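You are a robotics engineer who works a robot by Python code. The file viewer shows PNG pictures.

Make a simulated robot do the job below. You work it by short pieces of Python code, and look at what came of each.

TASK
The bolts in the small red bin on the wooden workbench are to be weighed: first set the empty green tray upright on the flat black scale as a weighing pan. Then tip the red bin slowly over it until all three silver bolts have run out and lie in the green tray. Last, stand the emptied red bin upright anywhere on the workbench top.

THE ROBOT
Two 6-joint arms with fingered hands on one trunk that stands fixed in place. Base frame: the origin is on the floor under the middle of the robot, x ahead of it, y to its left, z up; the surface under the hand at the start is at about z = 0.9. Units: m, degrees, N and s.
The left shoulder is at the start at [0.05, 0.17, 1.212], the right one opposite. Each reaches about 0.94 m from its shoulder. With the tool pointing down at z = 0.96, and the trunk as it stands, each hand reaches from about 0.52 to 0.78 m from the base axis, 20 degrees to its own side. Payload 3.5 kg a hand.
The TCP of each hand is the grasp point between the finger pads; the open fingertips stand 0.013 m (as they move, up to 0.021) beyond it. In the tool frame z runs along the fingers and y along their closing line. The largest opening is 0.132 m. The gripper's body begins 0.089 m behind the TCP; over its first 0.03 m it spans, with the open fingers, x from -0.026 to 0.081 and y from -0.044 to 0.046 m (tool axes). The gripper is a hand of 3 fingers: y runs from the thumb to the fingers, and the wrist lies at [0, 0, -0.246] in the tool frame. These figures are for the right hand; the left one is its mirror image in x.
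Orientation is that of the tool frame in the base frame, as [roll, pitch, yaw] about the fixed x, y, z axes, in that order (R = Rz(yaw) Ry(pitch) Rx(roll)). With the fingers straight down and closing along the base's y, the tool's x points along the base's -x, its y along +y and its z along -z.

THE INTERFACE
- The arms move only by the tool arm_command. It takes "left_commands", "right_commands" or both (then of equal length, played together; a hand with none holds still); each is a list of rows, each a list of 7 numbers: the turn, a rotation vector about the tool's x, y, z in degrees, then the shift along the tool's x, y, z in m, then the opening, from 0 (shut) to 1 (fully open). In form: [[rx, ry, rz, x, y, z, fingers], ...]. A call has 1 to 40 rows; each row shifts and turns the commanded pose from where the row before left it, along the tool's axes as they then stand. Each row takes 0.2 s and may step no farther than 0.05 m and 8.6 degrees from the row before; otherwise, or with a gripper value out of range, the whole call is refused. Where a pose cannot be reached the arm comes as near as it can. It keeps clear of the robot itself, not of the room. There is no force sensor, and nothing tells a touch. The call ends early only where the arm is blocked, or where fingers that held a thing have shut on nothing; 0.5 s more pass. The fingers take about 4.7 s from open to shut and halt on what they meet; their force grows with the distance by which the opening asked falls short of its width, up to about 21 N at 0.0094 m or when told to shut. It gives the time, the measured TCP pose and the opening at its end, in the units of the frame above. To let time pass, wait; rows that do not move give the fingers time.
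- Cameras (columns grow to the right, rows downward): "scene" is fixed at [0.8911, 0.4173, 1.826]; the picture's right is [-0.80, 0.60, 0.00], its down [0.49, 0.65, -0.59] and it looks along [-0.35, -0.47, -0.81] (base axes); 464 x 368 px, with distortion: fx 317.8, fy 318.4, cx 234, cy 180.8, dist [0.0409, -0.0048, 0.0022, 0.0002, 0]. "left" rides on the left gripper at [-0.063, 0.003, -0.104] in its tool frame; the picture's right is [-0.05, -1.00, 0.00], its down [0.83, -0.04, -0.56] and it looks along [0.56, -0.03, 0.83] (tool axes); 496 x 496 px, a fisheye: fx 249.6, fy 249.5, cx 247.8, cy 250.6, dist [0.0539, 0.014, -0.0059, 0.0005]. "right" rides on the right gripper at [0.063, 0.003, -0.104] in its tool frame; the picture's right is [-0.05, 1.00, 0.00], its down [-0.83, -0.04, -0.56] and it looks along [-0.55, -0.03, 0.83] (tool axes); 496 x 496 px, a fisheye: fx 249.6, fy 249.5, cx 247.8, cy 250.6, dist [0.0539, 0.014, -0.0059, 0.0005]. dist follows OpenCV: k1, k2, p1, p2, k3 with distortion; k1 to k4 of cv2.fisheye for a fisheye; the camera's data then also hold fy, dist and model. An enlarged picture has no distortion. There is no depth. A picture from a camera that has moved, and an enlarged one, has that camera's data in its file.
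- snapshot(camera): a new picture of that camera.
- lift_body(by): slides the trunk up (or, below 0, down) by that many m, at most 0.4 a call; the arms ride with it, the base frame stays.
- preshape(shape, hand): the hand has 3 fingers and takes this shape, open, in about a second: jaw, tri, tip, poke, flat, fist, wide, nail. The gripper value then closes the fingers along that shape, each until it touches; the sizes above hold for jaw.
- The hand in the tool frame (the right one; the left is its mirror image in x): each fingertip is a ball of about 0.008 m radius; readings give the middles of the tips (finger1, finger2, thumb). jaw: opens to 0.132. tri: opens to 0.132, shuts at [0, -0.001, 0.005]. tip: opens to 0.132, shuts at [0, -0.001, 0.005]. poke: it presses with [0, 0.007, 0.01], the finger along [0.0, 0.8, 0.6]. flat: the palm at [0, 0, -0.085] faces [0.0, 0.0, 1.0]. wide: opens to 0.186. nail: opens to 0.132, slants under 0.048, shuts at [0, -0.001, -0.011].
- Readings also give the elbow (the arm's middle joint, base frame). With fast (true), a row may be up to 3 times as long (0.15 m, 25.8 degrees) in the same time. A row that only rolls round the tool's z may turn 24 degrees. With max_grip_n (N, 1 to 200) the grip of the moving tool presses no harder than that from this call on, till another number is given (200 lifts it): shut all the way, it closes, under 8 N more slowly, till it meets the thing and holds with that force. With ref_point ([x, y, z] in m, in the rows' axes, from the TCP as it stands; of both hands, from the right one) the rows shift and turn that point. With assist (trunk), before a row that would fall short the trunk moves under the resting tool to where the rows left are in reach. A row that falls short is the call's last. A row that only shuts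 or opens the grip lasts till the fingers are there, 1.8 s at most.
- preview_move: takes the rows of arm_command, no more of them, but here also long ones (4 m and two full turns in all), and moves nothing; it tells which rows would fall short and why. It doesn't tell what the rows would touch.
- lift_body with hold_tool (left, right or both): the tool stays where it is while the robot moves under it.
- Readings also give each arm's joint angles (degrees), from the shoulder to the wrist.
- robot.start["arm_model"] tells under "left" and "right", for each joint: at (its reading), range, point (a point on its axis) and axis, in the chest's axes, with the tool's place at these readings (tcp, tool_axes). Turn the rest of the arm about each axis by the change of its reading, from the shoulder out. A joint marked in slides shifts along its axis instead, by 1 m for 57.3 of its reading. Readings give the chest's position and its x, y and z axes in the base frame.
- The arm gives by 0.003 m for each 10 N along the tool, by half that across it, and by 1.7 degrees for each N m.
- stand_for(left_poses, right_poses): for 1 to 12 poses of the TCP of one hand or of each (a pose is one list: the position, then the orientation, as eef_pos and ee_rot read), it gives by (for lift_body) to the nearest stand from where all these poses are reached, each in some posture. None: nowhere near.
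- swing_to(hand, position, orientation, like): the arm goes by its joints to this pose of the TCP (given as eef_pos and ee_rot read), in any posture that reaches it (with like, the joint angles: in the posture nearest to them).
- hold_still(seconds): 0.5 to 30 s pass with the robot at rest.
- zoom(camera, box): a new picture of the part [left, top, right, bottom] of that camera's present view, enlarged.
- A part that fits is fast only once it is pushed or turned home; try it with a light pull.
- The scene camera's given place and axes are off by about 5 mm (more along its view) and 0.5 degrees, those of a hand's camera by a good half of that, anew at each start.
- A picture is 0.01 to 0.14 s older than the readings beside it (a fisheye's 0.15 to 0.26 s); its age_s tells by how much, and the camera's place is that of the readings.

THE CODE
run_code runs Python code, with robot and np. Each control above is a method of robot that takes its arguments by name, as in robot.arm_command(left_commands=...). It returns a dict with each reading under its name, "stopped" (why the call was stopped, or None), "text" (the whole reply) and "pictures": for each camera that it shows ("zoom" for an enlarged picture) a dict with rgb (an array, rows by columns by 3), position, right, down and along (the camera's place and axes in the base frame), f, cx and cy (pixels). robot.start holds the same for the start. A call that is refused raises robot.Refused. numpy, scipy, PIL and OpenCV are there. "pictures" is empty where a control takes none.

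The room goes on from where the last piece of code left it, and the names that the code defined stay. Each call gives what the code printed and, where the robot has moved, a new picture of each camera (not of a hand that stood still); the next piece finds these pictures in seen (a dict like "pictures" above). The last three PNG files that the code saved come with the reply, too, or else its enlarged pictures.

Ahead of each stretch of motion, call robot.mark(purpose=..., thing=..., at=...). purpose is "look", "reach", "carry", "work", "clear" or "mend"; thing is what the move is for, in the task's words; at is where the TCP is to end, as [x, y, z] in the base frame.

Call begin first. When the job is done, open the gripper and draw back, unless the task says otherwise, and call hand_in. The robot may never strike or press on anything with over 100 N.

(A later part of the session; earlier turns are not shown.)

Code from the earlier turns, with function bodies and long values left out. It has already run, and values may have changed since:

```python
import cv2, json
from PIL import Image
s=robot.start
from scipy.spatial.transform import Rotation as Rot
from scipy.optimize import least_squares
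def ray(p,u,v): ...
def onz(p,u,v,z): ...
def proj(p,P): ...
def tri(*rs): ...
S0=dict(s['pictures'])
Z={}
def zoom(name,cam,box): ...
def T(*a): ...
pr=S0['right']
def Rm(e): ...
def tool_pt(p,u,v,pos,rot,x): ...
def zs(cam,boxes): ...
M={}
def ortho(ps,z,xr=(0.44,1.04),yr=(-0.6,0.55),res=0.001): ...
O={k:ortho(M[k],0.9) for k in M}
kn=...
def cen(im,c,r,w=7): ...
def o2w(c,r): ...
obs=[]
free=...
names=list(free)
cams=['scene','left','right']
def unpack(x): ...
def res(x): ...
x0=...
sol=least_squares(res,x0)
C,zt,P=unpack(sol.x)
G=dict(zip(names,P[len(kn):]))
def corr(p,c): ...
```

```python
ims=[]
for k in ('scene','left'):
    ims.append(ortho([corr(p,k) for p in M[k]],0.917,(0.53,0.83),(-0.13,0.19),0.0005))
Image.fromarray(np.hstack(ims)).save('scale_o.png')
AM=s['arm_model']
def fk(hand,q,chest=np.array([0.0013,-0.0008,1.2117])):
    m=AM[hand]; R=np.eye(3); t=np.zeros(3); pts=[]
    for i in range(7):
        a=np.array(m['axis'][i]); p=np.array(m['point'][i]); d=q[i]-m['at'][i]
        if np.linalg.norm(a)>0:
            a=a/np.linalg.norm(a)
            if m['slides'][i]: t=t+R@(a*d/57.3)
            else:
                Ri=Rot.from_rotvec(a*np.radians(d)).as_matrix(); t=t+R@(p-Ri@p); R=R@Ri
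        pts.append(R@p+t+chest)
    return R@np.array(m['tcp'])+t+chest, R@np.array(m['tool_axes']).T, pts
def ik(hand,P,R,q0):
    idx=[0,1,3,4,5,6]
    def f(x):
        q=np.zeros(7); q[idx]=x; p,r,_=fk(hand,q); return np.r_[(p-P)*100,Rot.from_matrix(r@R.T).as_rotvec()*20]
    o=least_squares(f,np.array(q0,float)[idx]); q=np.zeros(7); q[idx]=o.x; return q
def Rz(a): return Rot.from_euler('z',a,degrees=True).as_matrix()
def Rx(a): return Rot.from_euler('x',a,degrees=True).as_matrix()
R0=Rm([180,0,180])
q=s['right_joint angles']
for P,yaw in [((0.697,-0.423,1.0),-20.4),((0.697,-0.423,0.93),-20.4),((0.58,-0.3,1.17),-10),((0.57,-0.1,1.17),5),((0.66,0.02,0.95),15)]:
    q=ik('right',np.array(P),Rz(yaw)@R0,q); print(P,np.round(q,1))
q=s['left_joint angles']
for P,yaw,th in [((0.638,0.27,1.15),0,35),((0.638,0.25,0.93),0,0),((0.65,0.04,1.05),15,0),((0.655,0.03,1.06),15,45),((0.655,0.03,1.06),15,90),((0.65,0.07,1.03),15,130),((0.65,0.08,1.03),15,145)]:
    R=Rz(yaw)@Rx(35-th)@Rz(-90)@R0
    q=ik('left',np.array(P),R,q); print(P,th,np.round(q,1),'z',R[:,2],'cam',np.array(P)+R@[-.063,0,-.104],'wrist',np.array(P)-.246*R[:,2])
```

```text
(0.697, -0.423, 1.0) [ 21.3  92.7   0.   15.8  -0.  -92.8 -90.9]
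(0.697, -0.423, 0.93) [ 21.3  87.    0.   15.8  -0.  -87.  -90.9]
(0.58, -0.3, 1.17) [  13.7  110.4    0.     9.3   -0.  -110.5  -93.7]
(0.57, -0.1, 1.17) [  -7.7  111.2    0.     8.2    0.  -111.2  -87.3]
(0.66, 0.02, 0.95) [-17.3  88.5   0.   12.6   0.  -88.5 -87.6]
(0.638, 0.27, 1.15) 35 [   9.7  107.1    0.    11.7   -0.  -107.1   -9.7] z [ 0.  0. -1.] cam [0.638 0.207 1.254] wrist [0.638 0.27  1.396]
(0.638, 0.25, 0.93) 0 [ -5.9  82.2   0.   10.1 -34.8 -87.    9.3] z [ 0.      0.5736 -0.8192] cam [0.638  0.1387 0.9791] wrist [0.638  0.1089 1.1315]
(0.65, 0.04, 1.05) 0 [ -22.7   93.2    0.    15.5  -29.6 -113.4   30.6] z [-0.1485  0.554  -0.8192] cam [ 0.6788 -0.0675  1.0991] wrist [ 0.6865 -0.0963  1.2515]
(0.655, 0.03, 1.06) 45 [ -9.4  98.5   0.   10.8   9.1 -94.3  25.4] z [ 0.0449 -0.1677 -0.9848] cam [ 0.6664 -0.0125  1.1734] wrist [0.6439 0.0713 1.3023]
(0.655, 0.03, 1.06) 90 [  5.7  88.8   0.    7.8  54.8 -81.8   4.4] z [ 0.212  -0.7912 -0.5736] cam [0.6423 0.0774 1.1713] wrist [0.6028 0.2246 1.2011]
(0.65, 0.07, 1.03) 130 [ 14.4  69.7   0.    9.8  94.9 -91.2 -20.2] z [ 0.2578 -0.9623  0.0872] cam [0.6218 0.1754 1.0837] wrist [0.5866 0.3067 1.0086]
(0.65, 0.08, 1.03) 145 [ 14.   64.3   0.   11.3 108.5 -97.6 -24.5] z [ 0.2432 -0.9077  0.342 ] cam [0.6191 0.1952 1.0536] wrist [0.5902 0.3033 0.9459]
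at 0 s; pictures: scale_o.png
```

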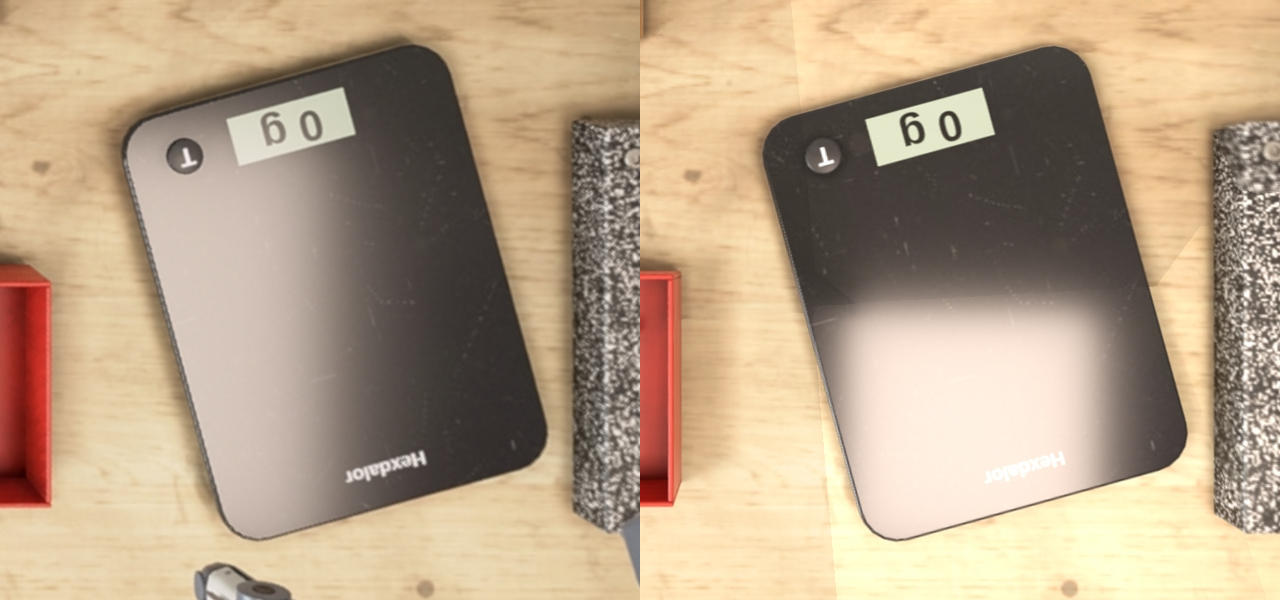

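```python
from scipy.interpolate import CubicSpline, PchipInterpolator
from scipy.spatial.transform import Slerp
CMD={h:[np.array(s[h+'_eef_pos']),Rm(s[h+'_ee_rot']),1.0] for h in('left','right')}
def ease(n,a=0.3):
    t=np.linspace(0,1,1001); v=np.minimum(1,np.minimum(t,1-t)/a); v=np.sin(v*np.pi/2)**2*0.9+0.1; c=np.r_[0,np.cumsum((v[1:]+v[:-1])/2)]; c/=c[-1]
    return np.interp(np.arange(1,n+1)/n,t,c)
def bez(pts,u):
    from math import comb
    pts=np.array(pts,float); k=len(pts)-1; t=np.linspace(0,1,401)
    B=sum(comb(k,i)*np.outer(t**i*(1-t)**(k-i),pts[i]) for i in range(k+1))
    L=np.r_[0,np.cumsum(np.linalg.norm(np.diff(B,axis=0),axis=1))]; L=L/L[-1] if L[-1]>0 else t
    return np.stack([np.interp(u,L,B[:,j]) for j in range(3)],1)
def path(hand,ctrl,R1,n,g=None,rspan=(0,1),a=0.3):
    P0,Ra,g0=CMD[hand]; u=ease(n,a); Ps=bez([P0]+list(ctrl),u)
    w=np.clip((u-rspan[0])/(rspan[1]-rspan[0]),0,1)
    Rs=Slerp([0,1],Rot.from_matrix([Ra,R1]))(w).as_matrix()
    gs=np.full(n,g0) if g is None else g0+(g-g0)*u
    return [(Ps[i],Rs[i],float(gs[i])) for i in range(n)]
def rows(hand,poses):
    P,R,_=CMD[hand]; out=[]
    for p,r,g in poses:
        out.append([float(v) for v in np.r_[np.degrees(Rot.from_matrix(R.T@r).as_rotvec()),R.T@(p-P),g]]); P,R=p,r
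    return out
def prev(hand,poses):
    rw=rows(hand,poses); a=np.array(rw)
    print('n',len(rw),'max turn',np.linalg.norm(a[:,:3],axis=1).max().round(2),'max step',np.linalg.norm(a[:,3:6],axis=1).max().round(4))
    r=robot.preview_move(**{hand+'_commands':rw}); print(r['text']); return r
def rep(hand,r):
    print('stopped',r['stopped'],'t',r['time'])
    print({k:r[hand+'_'+k] for k in('eef_pos','ee_rot','gripper_width','fingertips','joint angles')}, r['chest position'])
    print('err',np.array(r[hand+'_eef_pos'])-CMD[hand][0],np.degrees(Rot.from_matrix(Rm(r[hand+'_ee_rot'])@CMD[hand][1].T).as_rotvec()))
def go(hand,poses,**kw):
    global last
    r=robot.arm_command(**{hand+'_commands':rows(hand,poses)},**kw); CMD[hand]=list(poses[-1]); last=r
    rep(hand,r)
    if r['stopped']: print(r['text'])
    return r
RLv=Rz(-90)@R0
pL=path('left',[(0.638,0.26,1.13)],RLv,16); prev('left',pL)
Rg=Rz(-20.4)@R0
pR=path('right',[(0.68,-0.423,1.14),(0.695,-0.4226,1.0)],Rg,13,rspan=(0,.85)); prev('right',pR);
```

```text
n 16 max turn 7.71 max step 0.015
every row is in reach
left fingertips at the last pose, as now bent (base frame): [[0.71, 0.248, 1.127], [0.71, 0.272, 1.127], [0.561, 0.26, 1.128]]
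n 13 max turn 2.53 max step 0.0295
every row is in reach
right fingertips at the last pose, as now bent (base frame): [[0.709, -0.349, 0.996], [0.732, -0.358, 0.996], [0.669, -0.493, 0.997]]
at 0 s; pictures: scene
```

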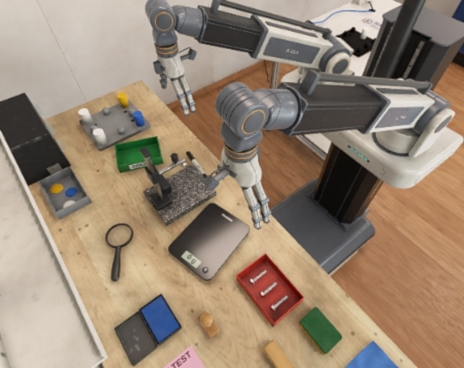

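```python
robot.mark(purpose='reach',thing='small red bin',at=[0.638,0.26,1.13])
go('left',pL)
robot.mark(purpose='reach',thing='empty green tray',at=[0.696,-0.423,0.93])
go('right',pR)
p=robot.snapshot(camera='right')['pictures']['right']; R1=p
Image.fromarray(p['rgb']).resize((1488,1488),Image.BICUBIC).save('r1.png')
```

```text
stopped None t 4.2
{'eef_pos': [0.6359, 0.2599, 1.1327], 'ee_rot': [-179.7, 0.1, 90.3], 'gripper_width': 0.1319, 'fingertips': [[-0.0117, 0.0742, 0.0049], [0.0127, 0.0739, 0.0052], [0.0012, -0.0749, 0.0044]], 'joint angles': [8.7, 105.8, 0.0, 11.2, 0.0, -106.0, -8.5]} [0.0012, -0.0006, 1.2117]
err [-0.0021 -0.0001  0.0027] [-0.1008  0.2997  0.2997]
stopped None t 8.0
{'eef_pos': [0.6948, -0.4234, 1.001], 'ee_rot': [179.9, -0.2, 159.6], 'gripper_width': 0.1323, 'fingertips': [[0.0127, 0.0744, 0.005], [-0.0119, 0.0741, 0.0052], [-0.0001, -0.0749, 0.0045]], 'joint angles': [21.5, 93.0, 0.0, 15.6, 0.0, -93.1, -91.0]} [0.0014, -0.0007, 1.2117]
err [-0.0002 -0.0008  0.001 ] [ 0.1634  0.1526 -0.0002]
at 8 s; pictures: scene, right, left, r1.png
```

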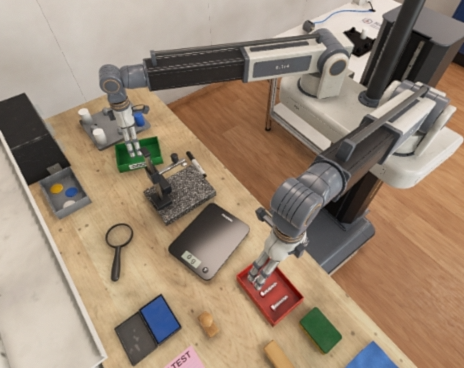

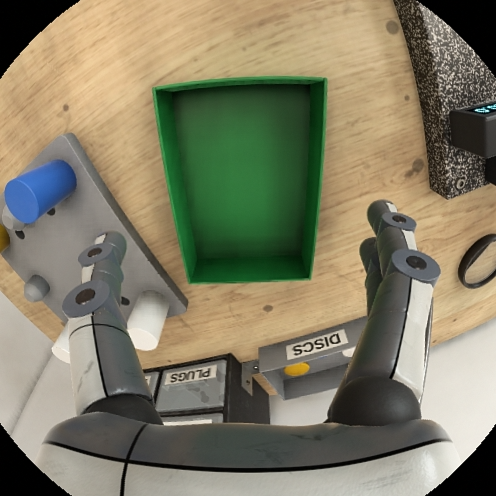

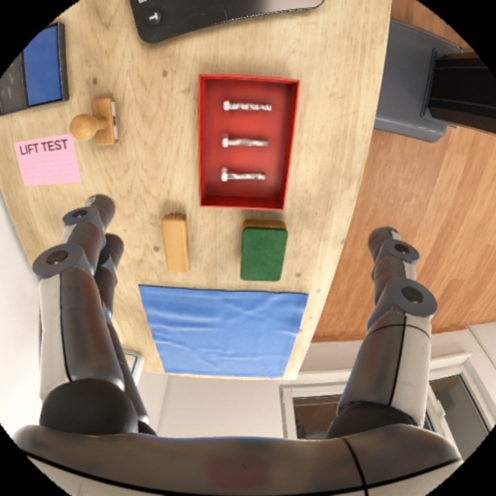

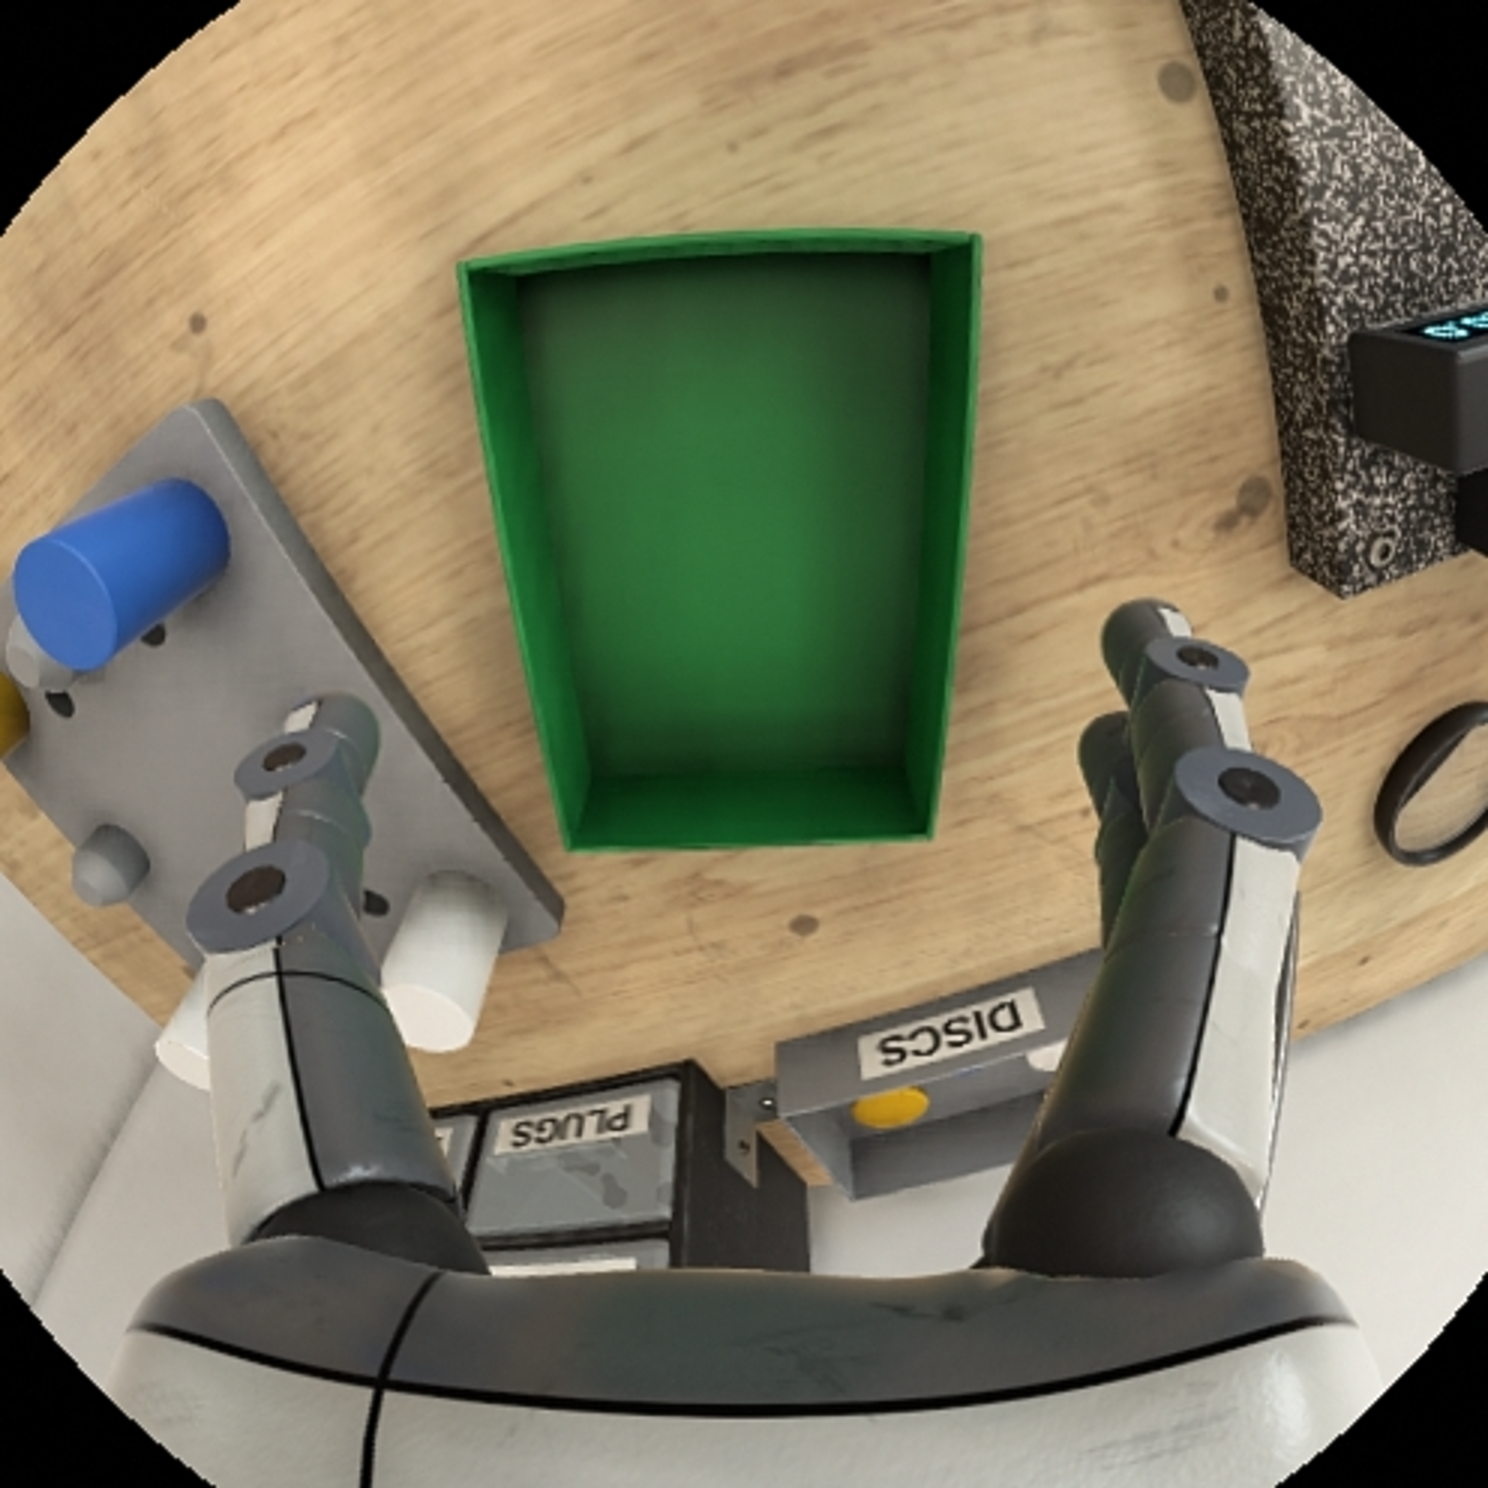

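```python
def handcam(p,hand):
    # apply the fitted mount error, carried along with the camera
    A0=np.stack([S0[hand][a] for a in('right','down','along')],1); A=np.stack([p[a] for a in('right','down','along')],1); Q=A@A0.T
    q=dict(p); q['position']=p['position']+Q@C[hand][0]; R=Rot.from_rotvec(Q@C[hand][1])
    for a in('right','down','along'): q[a]=R.apply(p[a])
    return q
pos=np.array(last['right_eef_pos']); R=Rm(last['right_ee_rot'])
tips=pos+np.array(last['right_fingertips'])@R.T
for nm,p in(('raw',R1),('corr',handcam(R1,'right'))):
    print(nm,'cam in tool',R.T@(p['position']-pos)); print(proj(p,tips)*3+1)
    cs=np.array([onz(p,(u-1)/3,(v-1)/3,0.939) for u,v in[(457,263),(981,233),(934,841),(565,853)]])
    print(cs,cs.mean(0)); print((cs-pos)@R)
p=seen['left']; L1=p
Image.fromarray(p['rgb']).resize((1488,1488),Image.BICUBIC).save('l1.png')
```

```text
raw cam in tool [ 0.0626  0.004  -0.1034]
[[1171.2169  625.2611]
 [1139.8783  744.651 ]
 [ 337.0093  728.8083]]
[[ 0.6023 -0.448   0.939 ]
 [ 0.6408 -0.3467  0.939 ]
 [ 0.7894 -0.403   0.939 ]
 [ 0.7501 -0.5052  0.939 ]] [ 0.6957 -0.4257  0.939 ]
[[ 0.0779 -0.0554  0.0622]
 [ 0.0771  0.053   0.0624]
 [-0.0818  0.052   0.0618]
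 [-0.0806 -0.0575  0.0616]]
corr cam in tool [ 0.0635  0.0066 -0.1044]
[[1152.2959  627.2137]
 [1122.0753  745.7532]
 [ 326.9627  729.3255]]
[[ 0.6026 -0.4454  0.939 ]
 [ 0.6411 -0.3434  0.939 ]
 [ 0.7911 -0.3996  0.939 ]
 [ 0.7516 -0.5026  0.939 ]] [ 0.6966 -0.4228  0.939 ]
[[ 0.0785 -0.0529  0.0622]
 [ 0.0781  0.0562  0.0624]
 [-0.0822  0.0557  0.0618]
 [-0.0811 -0.0546  0.0616]]
at 8 s; pictures: l1.png
```

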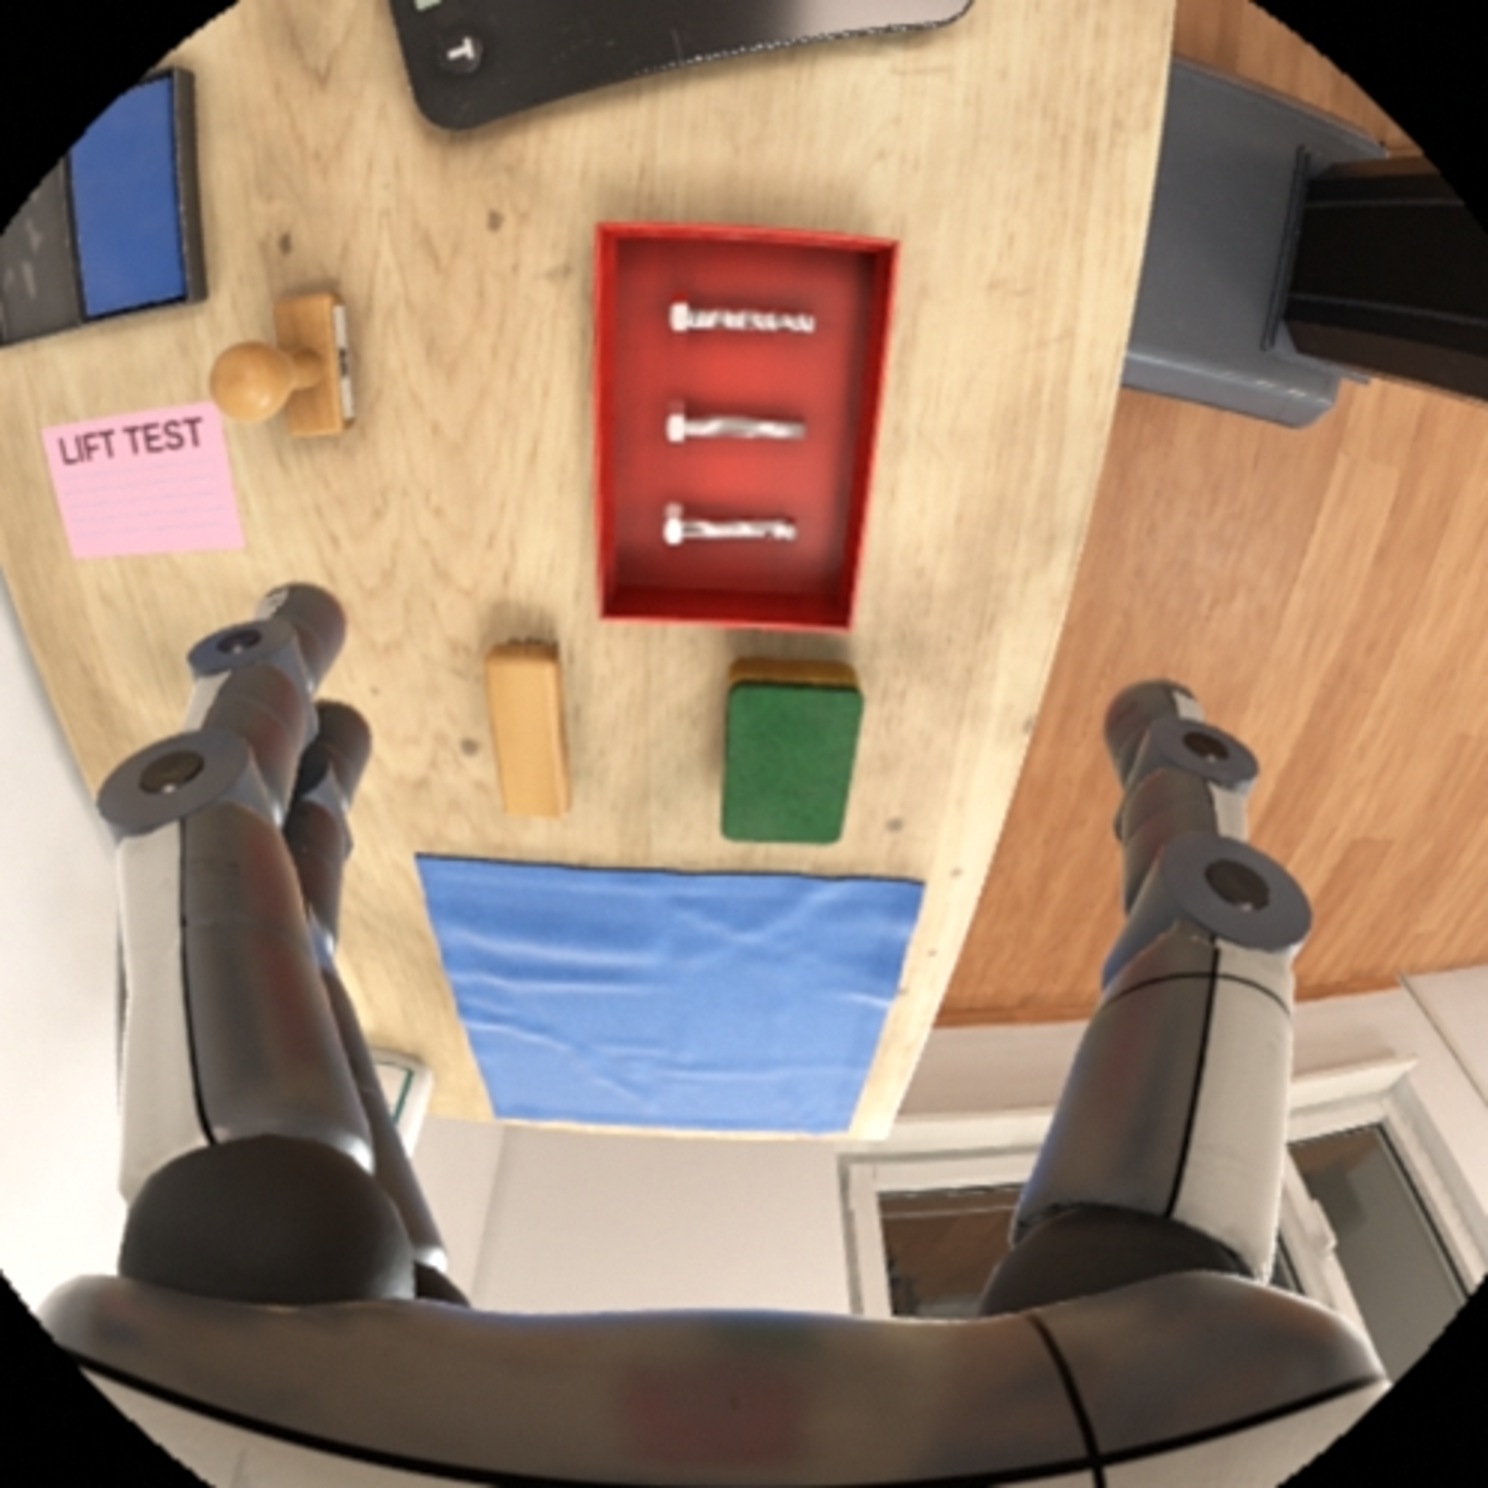

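```python
CMD['right'][0]=np.array([0.6948,-0.4234,1.001])
CMD['left'][0]=np.array([0.6357,0.26,1.1324])
robot.mark(purpose='reach',thing='empty green tray',at=[0.696,-0.423,0.93])
pp=path('right',[(0.6962,-0.423,0.930)],Rg,7); prev('right',pp)
go('right',pp)
P,R,_=CMD['right']
go('right',[(P,R,0.0)],max_grip_n=14)
zoom('g1','scene',[100,110,180,190])
p=robot.snapshot(camera='right')['pictures']['right']; R2=p
Image.fromarray(p['rgb']).resize((1488,1488),Image.BICUBIC).save('r2.png')
```

```text
n 7 max turn 0.0 max step 0.0139
every row is in reach
right fingertips at the last pose, as now bent (base frame): [[0.711, -0.349, 0.925], [0.733, -0.357, 0.925], [0.67, -0.493, 0.926]]
stopped None t 9.7
{'eef_pos': [0.6959, -0.422, 0.9302], 'ee_rot': [179.9, -0.2, 159.6], 'gripper_width': 0.1323, 'fingertips': [[0.0127, 0.0744, 0.005], [-0.0119, 0.0741, 0.0052], [-0.0001, -0.0749, 0.0045]], 'joint angles': [21.4, 87.1, 0.0, 15.6, 0.0, -87.3, -90.9]} [0.0015, -0.0008, 1.2117]
err [-0.0003  0.001   0.0002] [ 0.1634  0.1526 -0.0002]
stopped None t 11.6
{'eef_pos': [0.696, -0.4221, 0.9306], 'ee_rot': [179.9, -0.2, 159.6], 'gripper_width': 0.1056, 'fingertips': [[0.0112, 0.0603, 0.0048], [-0.0124, 0.0604, 0.0063], [-0.0002, -0.0615, 0.0059]], 'joint angles': [21.4, 87.1, 0.0, 15.6, 0.0, -87.3, -90.9]} [0.0015, -0.0008, 1.2117]
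err [-0.0002  0.0009  0.0006] [ 0.1634  0.1526 -0.0002]
g1 (374, 464, 3) {'position': array([0.8911, 0.4173, 1.826 ]), 'right': array([-0.7984,  0.6021,  0.    ]), 'down': array([ 0.4864,  0.645 , -0.5895]), 'along': array([-0.3549, -0.4706, -0.8078]), 'f': 1489.8, 'cx': 670.3, 'cy': 330.6, 'age_s': 0.081}
at 12 s; pictures: scene, right, g1.png, r2.png
```

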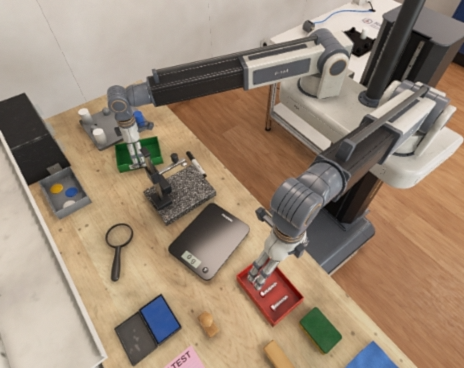

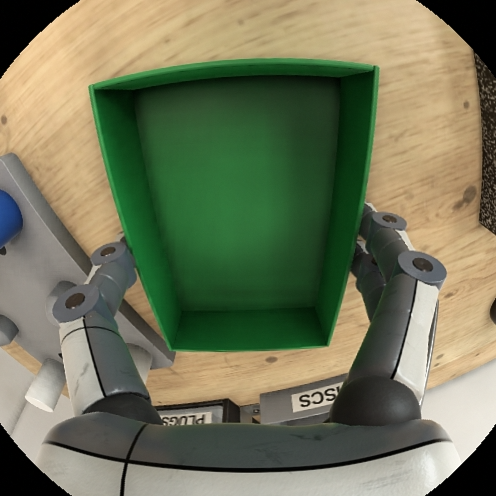

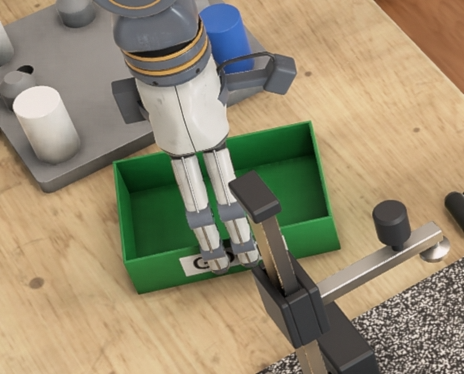

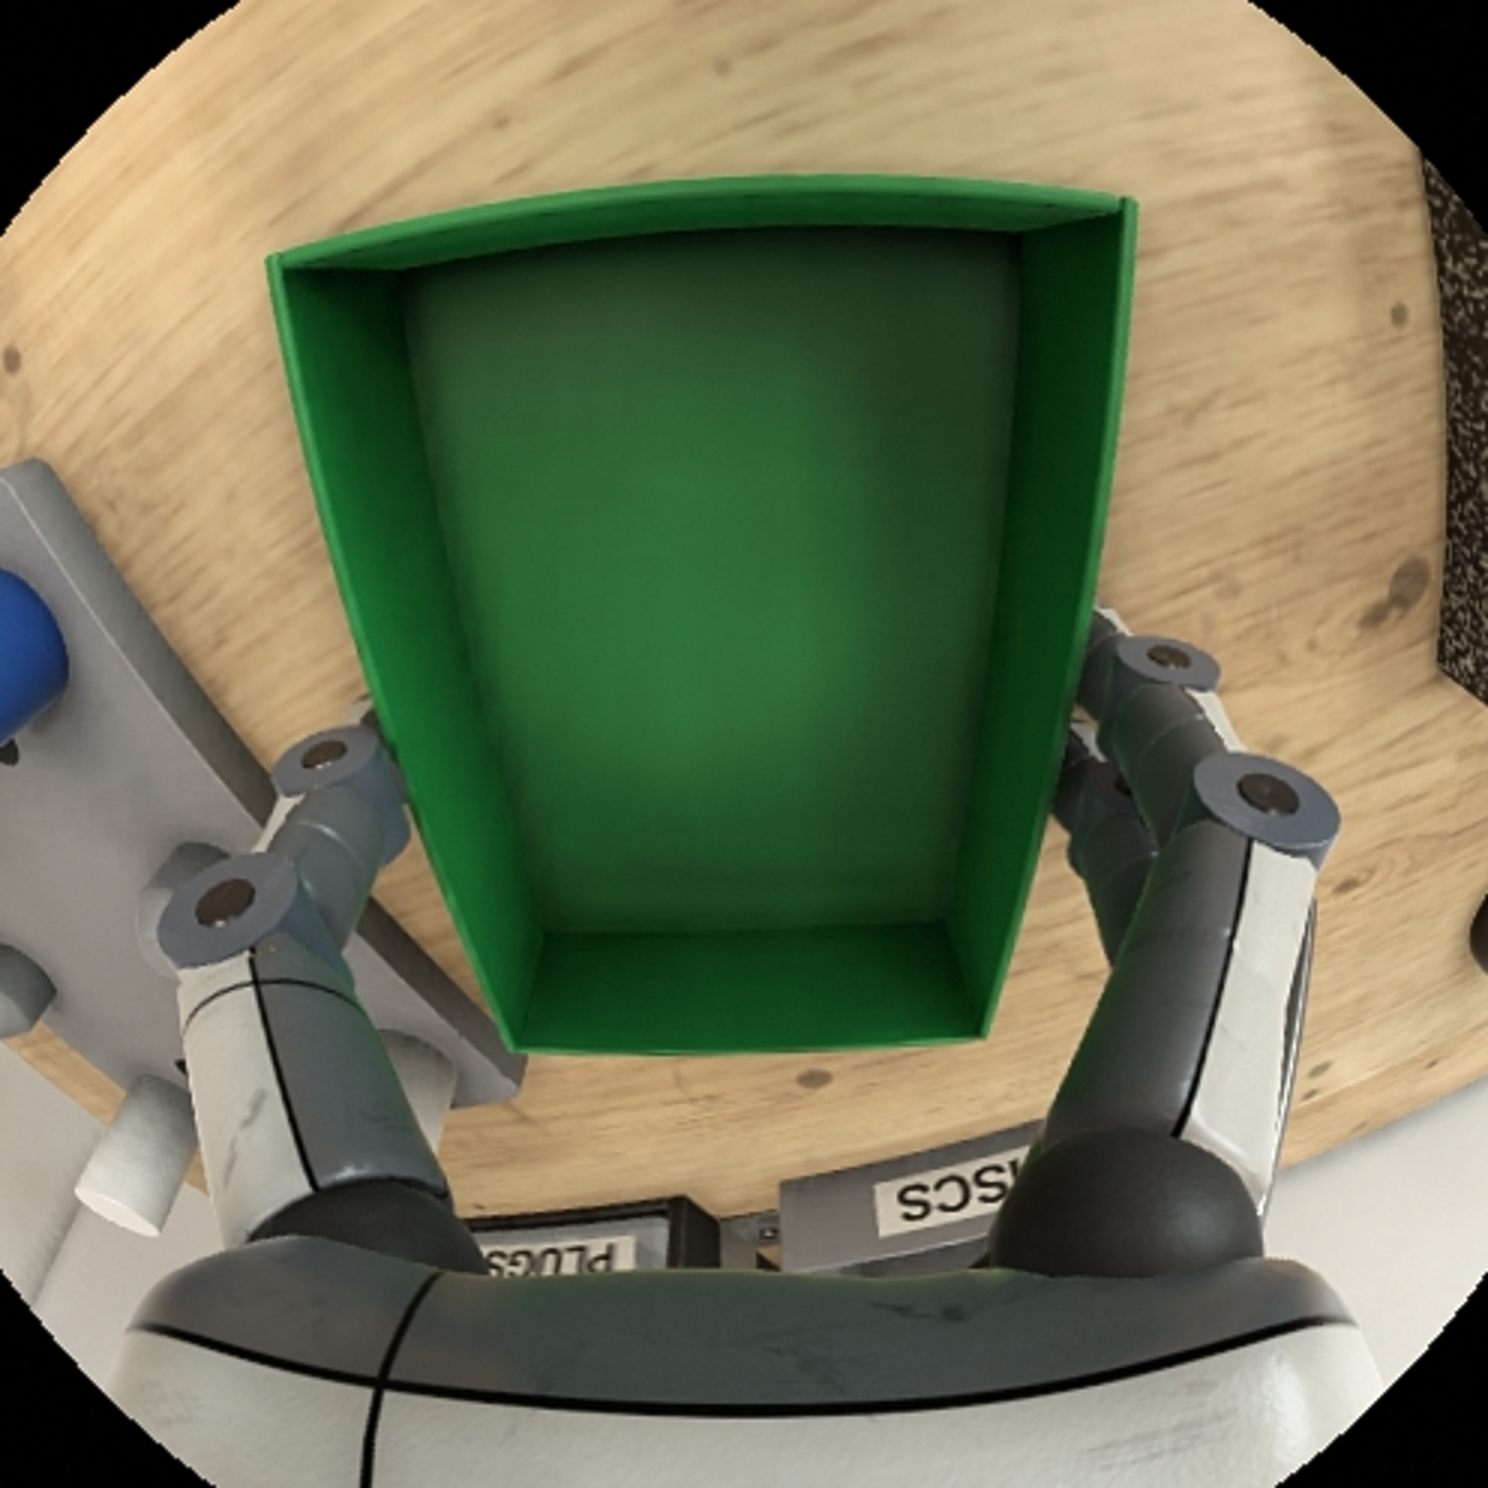

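```python
OBS={'column':([.71,-.215,.9],[.765,-.16,1.19]),'arm':([.615,-.212,1.035],[.73,-.168,1.10]),'disp':([.68,-.265,.9],[.725,-.18,.99]),'plate':([.565,-.262,.9],[.775,-.105,.932])}
def boxpts(h,n=7):
    g=np.stack(np.meshgrid(*[np.linspace(a,b,n) for a,b in zip(*h)]),-1).reshape(-1,3); return g
def clear(poses,body,OBS=OBS):
    out={}
    for k,(lo,hi) in OBS.items():
        d=[np.linalg.norm(np.maximum(0,np.maximum(np.array(lo)-(p+body@r.T),(p+body@r.T)-np.array(hi))),axis=1).min() for p,r,g in poses]
        out[k]=(round(float(min(d)),3),int(np.argmin(d)))
    return out
bodyR=np.r_[boxpts(([-.081,-.056,-.009],[.081,.056,.031])),boxpts(([-.028,-.075,-.138],[.028,.075,.013])),boxpts(([-.045,-.045,-.29],[.045,.045,-.138])),boxpts(([0,-.02,-.135],[.085,.02,-.089]))]
Rs=Rz(14.5)@R0
pc=path('right',[(0.69,-0.425,1.07),(0.54,-0.43,1.2),(0.48,-0.2,1.2),(0.53,0.04,1.2),(0.66,0.02,1.09),(0.664,0.0175,0.963)],Rs,30,rspan=(0.12,0.85),a=0.25)
print(clear(pc,bodyR)); print(np.array([p for p,_,_ in pc])[::2]); prev('right',pc);
```

```text
{'column': (0.064, 12), 'arm': (0.032, 17), 'disp': (0.076, 5), 'plate': (0.047, 29)}
[[ 0.696  -0.4231  0.9339]
 [ 0.6939 -0.4233  0.9513]
 [ 0.6834 -0.4224  0.9906]
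 [ 0.6568 -0.4133  1.0454]
 [ 0.6207 -0.3867  1.0964]
 [ 0.587  -0.3414  1.1343]
 [ 0.5624 -0.2825  1.1579]
 [ 0.5499 -0.2164  1.1687]
 [ 0.5498 -0.1482  1.1676]
 [ 0.563  -0.0828  1.1538]
 [ 0.5894 -0.0276  1.1244]
 [ 0.6239  0.007   1.0775]
 [ 0.6512  0.0178  1.0236]
 [ 0.6619  0.018   0.9843]
 [ 0.6638  0.0176  0.9669]]
n 30 max turn 2.06 max step 0.0341
every row is in reach
right fingertips at the last pose, as now bent (base frame): [[0.637, 0.073, 0.958], [0.66, 0.079, 0.957], [0.679, -0.042, 0.958]]
at 12 s; pictures: scene
```

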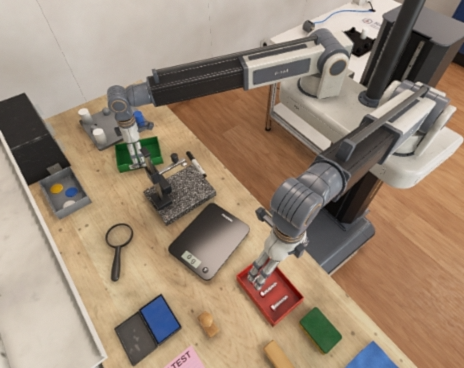

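```python
pc=path('right',[(0.69,-0.425,1.07),(0.53,-0.43,1.2),(0.455,-0.2,1.21),(0.515,0.04,1.21),(0.66,0.02,1.09),(0.664,0.0175,0.963)],Rs,30,rspan=(0.12,0.85),a=0.25)
print(clear(pc,bodyR)); r=prev('right',pc)
assert 'every row is in reach' in r['text']
robot.mark(purpose='carry',thing='empty green tray',at=[0.664,0.0175,0.948])
go('right',pc)
zoom('g2','scene',[160,190,260,290])
p=robot.snapshot(camera='right')['pictures']['right']; R3=p
Image.fromarray(p['rgb']).resize((1488,1488),Image.BICUBIC).save('r3.png')
```

```text
{'column': (0.076, 12), 'arm': (0.037, 17), 'disp': (0.077, 5), 'plate': (0.047, 29)}
n 30 max turn 2.06 max step 0.0349
every row is in reach
right fingertips at the last pose, as now bent (base frame): [[0.637, 0.073, 0.958], [0.661, 0.079, 0.957], [0.68, -0.042, 0.958]]
stopped None t 18.0
{'eef_pos': [0.6631, 0.0175, 0.9645], 'ee_rot': [179.9, 0.0, -165.4], 'gripper_width': 0.1038, 'fingertips': [[0.0123, 0.0593, 0.0054], [-0.0123, 0.0592, 0.0045], [-0.0008, -0.0632, 0.0043]], 'joint angles': [-16.9, 89.9, 0.0, 12.7, 0.1, -89.9, -87.6]} [0.0009, 0.0005, 1.2103]
err [-0.0009  0.      0.0015] [0.0968 0.0251 0.1   ]
g2 (374, 464, 3) {'position': array([0.8911, 0.4173, 1.826 ]), 'right': array([-0.7984,  0.6021,  0.    ]), 'down': array([ 0.4864,  0.645 , -0.5895]), 'along': array([-0.3549, -0.4706, -0.8078]), 'f': 1198.0, 'cx': 322.1, 'cy': -34.4, 'age_s': 0.062}
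at 18 s; pictures: scene, right, g2.png, r3.png
```

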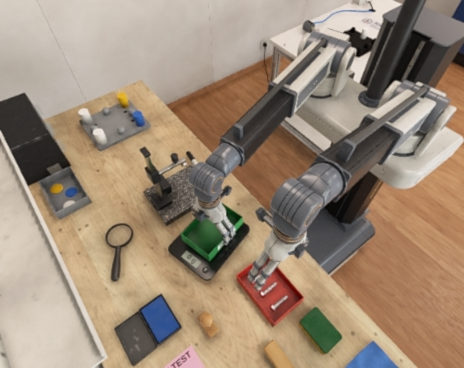

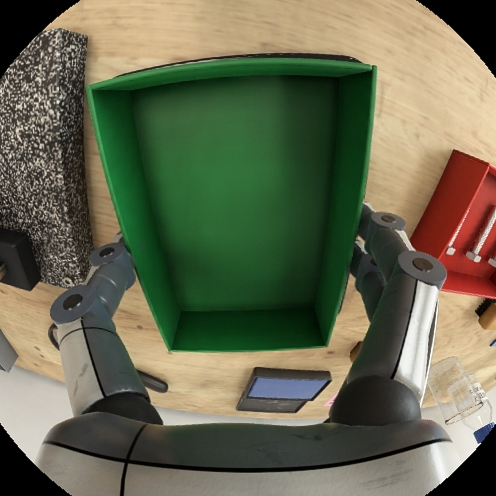

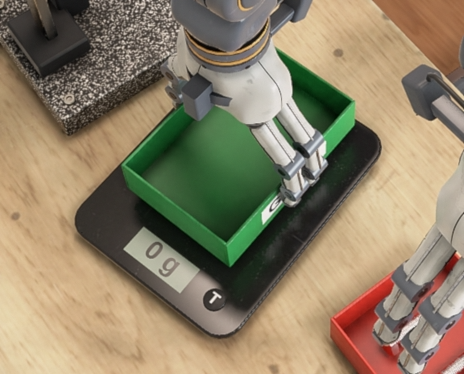

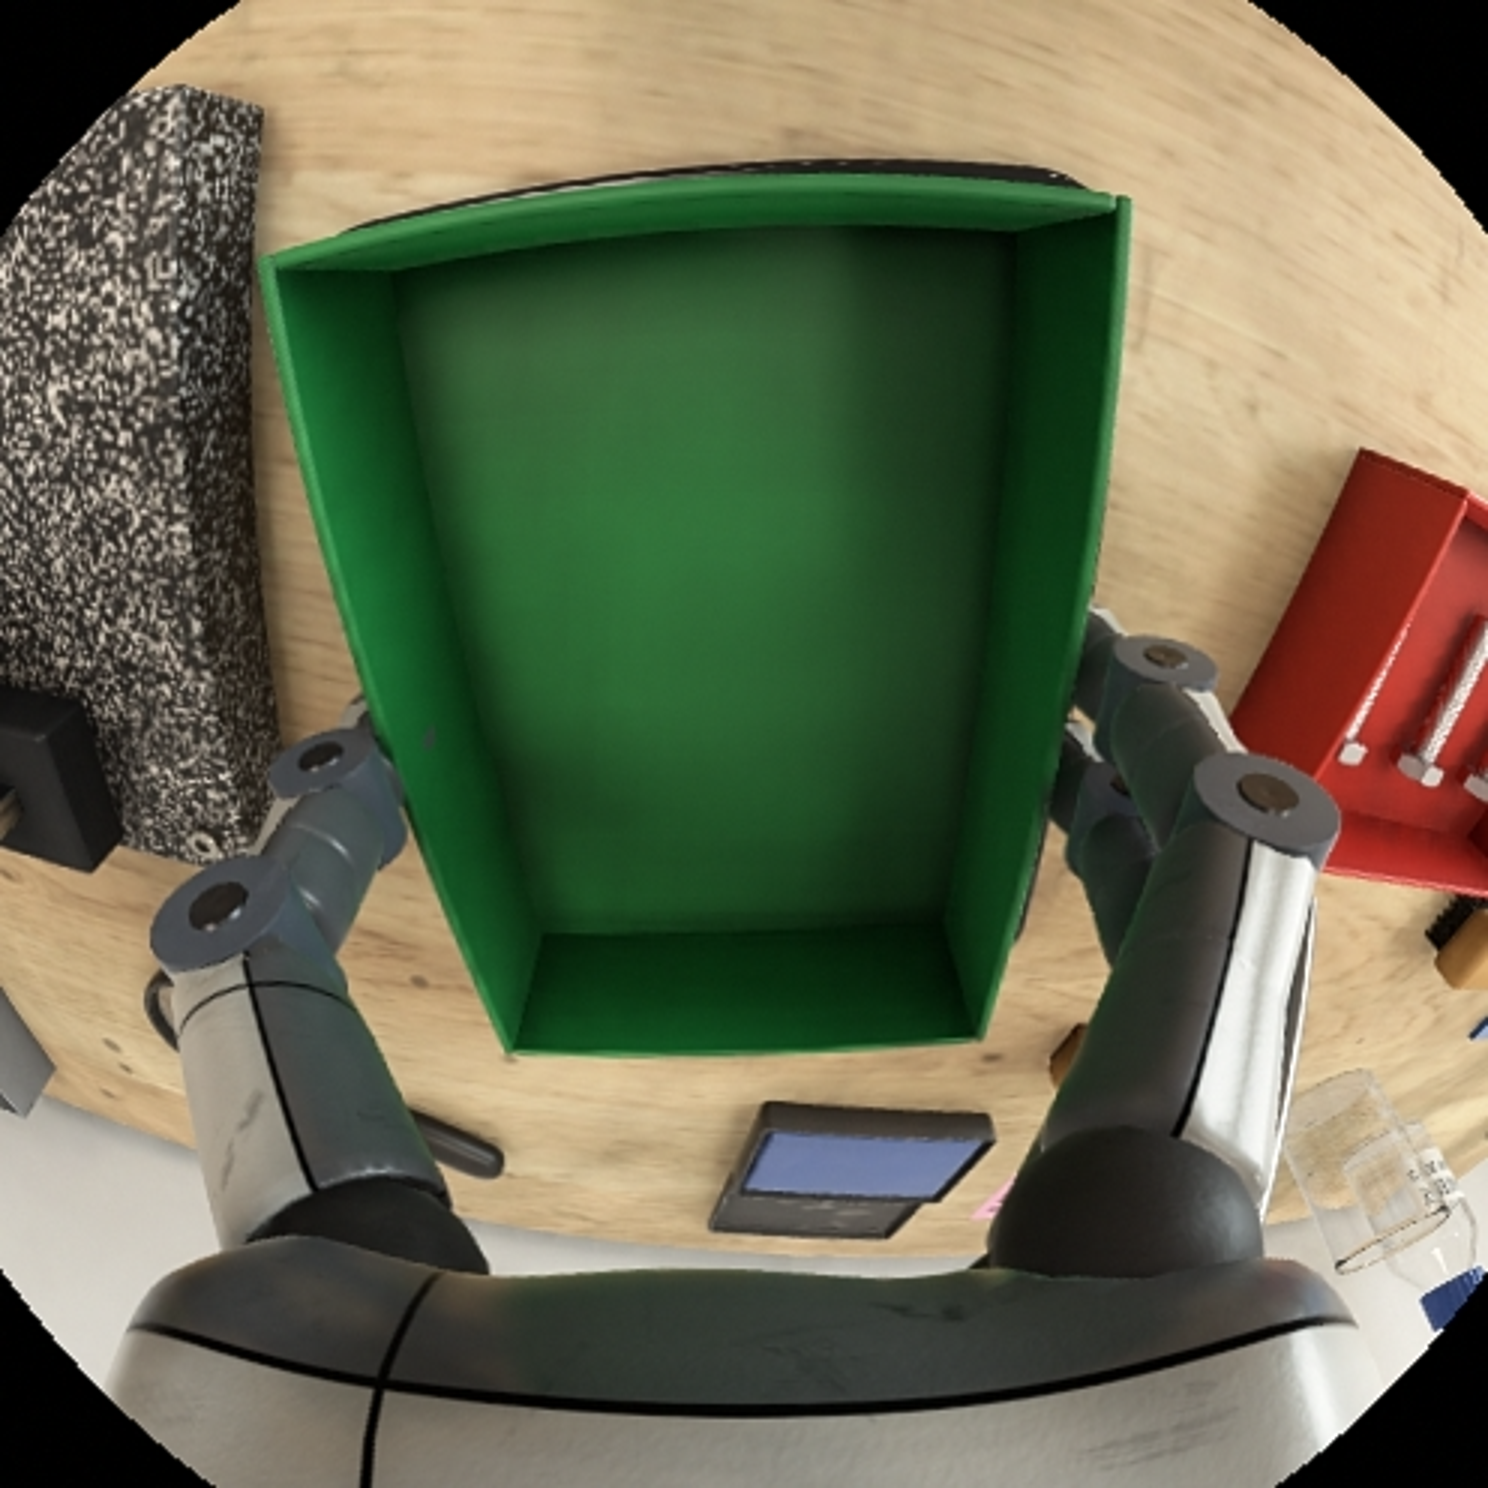

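```python
robot.mark(purpose='carry',thing='empty green tray',at=[0.664,0.0175,0.948])
go('right',path('right',[(0.6642,0.0182,0.9475)],Rs,4))
zoom('g3','scene',[160,190,260,290]);
```

```text
stopped None t 19.2
{'eef_pos': [0.6644, 0.0187, 0.9474], 'ee_rot': [179.9, -0.1, -165.4], 'gripper_width': 0.1038, 'fingertips': [[0.0123, 0.0593, 0.0054], [-0.0123, 0.0592, 0.0045], [-0.0008, -0.0632, 0.0043]], 'joint angles': [-17.0, 88.5, 0.0, 12.7, 0.1, -88.5, -87.6]} [0.0009, 0.0005, 1.2103]
err [ 0.0002  0.0005 -0.0001] [0.0717 0.1219 0.0999]
g3 (374, 464, 3) {'position': array([0.8911, 0.4173, 1.826 ]), 'right': array([-0.7984,  0.6021,  0.    ]), 'down': array([ 0.4864,  0.645 , -0.5895]), 'along': array([-0.3549, -0.4706, -0.8078]), 'f': 1198.0, 'cx': 322.1, 'cy': -34.4, 'age_s': 0.058}
at 19 s; pictures: scene, right, g3.png
```

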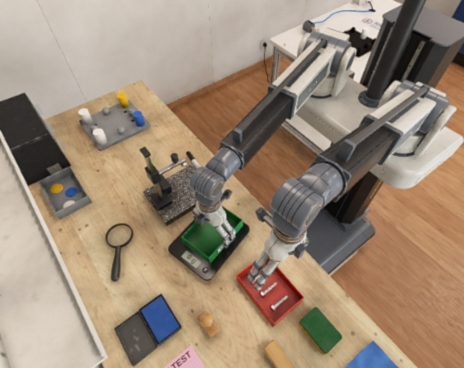

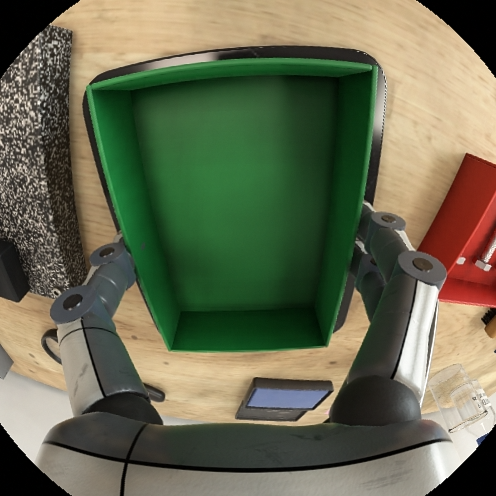

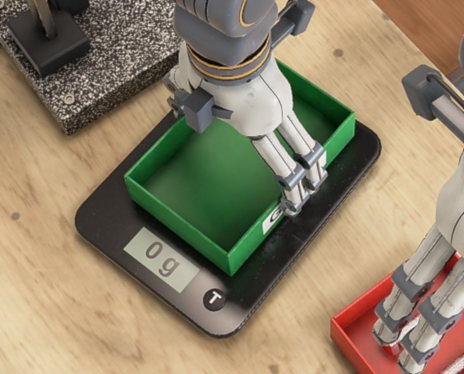

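```python
R4=seen['right']
zoom('l2','left',[115,0,235,60])
zoom('g4','scene',[175,240,225,285])
zoom('r4','right',[330,30,400,110]);
```

```text
l2 (496, 496, 3) {'position': array([0.6388, 0.1986, 1.2361]), 'right': array([-0.9984, -0.0563,  0.0042]), 'down': array([-0.0445,  0.8303,  0.5555]), 'along': array([-0.0347,  0.5544, -0.8315]), 'f': 638.7, 'cx': 535.0, 'cy': 1044.6, 'age_s': 0.196}
g4 (374, 464, 3) {'position': array([0.8911, 0.4173, 1.826 ]), 'right': array([-0.7984,  0.6021,  0.    ]), 'down': array([ 0.4864,  0.645 , -0.5895]), 'along': array([-0.3549, -0.4706, -0.8078]), 'f': 2664.5, 'cx': 515.9, 'cy': -493.1, 'age_s': 0.058}
r4 (496, 496, 3) {'position': array([0.6047, 0.0052, 1.0533]), 'right': array([-0.2009,  0.9796,  0.0032]), 'down': array([0.8154, 0.1655, 0.5547]), 'along': array([ 0.5428,  0.1142, -0.8321]), 'f': 739.8, 'cx': -224.6, 'cy': 968.9, 'age_s': 0.234}
at 19 s; pictures: l2.png, g4.png, r4.png
```

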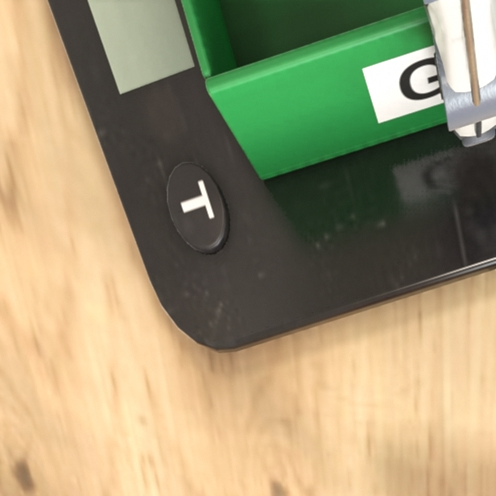

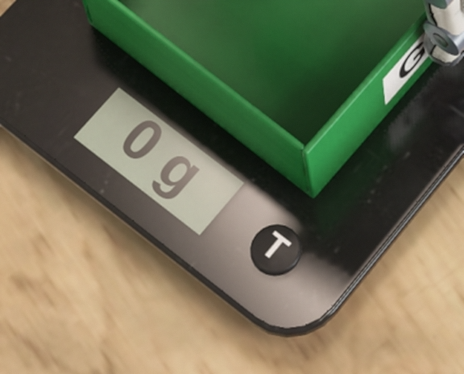

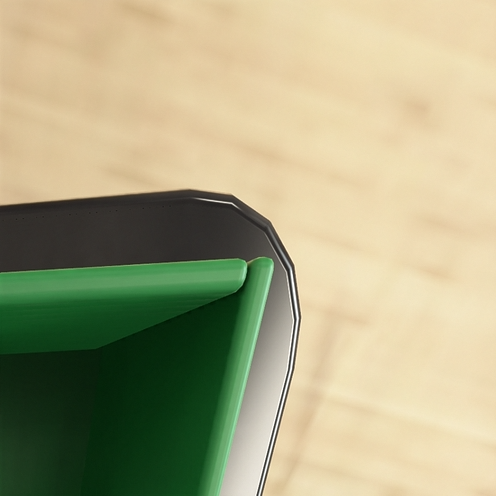

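```python
a=handcam(Z['l2'],'left'); b=corr(Z['g4'],'scene')
for n,u,v in [('tray bottom',(264,180),(313,198)),('tray top',(207,82),(304,148)),('disp near',(194,66),(244,182)),('disp far',(120,94),(199,235)),('T',(182,208),(270,258))]:
    print(n,tri(ray(a,*u),ray(b,*v)))
```

```text
tray bottom (array([0.7289, 0.0858, 0.906 ]), [np.float64(0.0005679265336243382), np.float64(0.0005679265336243633)])
tray top (array([0.7288, 0.085 , 0.9496]), [np.float64(0.0004568379220399789), np.float64(0.0004568379220399922)])
disp near (array([0.7455, 0.0663, 0.9084]), [np.float64(0.0009476268899555453), np.float64(0.0009476268899555665)])
disp far (array([0.7694, 0.0729, 0.9084]), [np.float64(0.0009794277387645618), np.float64(0.0009794277387646113)])
T (array([0.7546, 0.096 , 0.9117]), [np.float64(0.0013180207097171865), np.float64(0.0013180207097173312)])
at 19 s; pictures: none, as the robot has not moved
```

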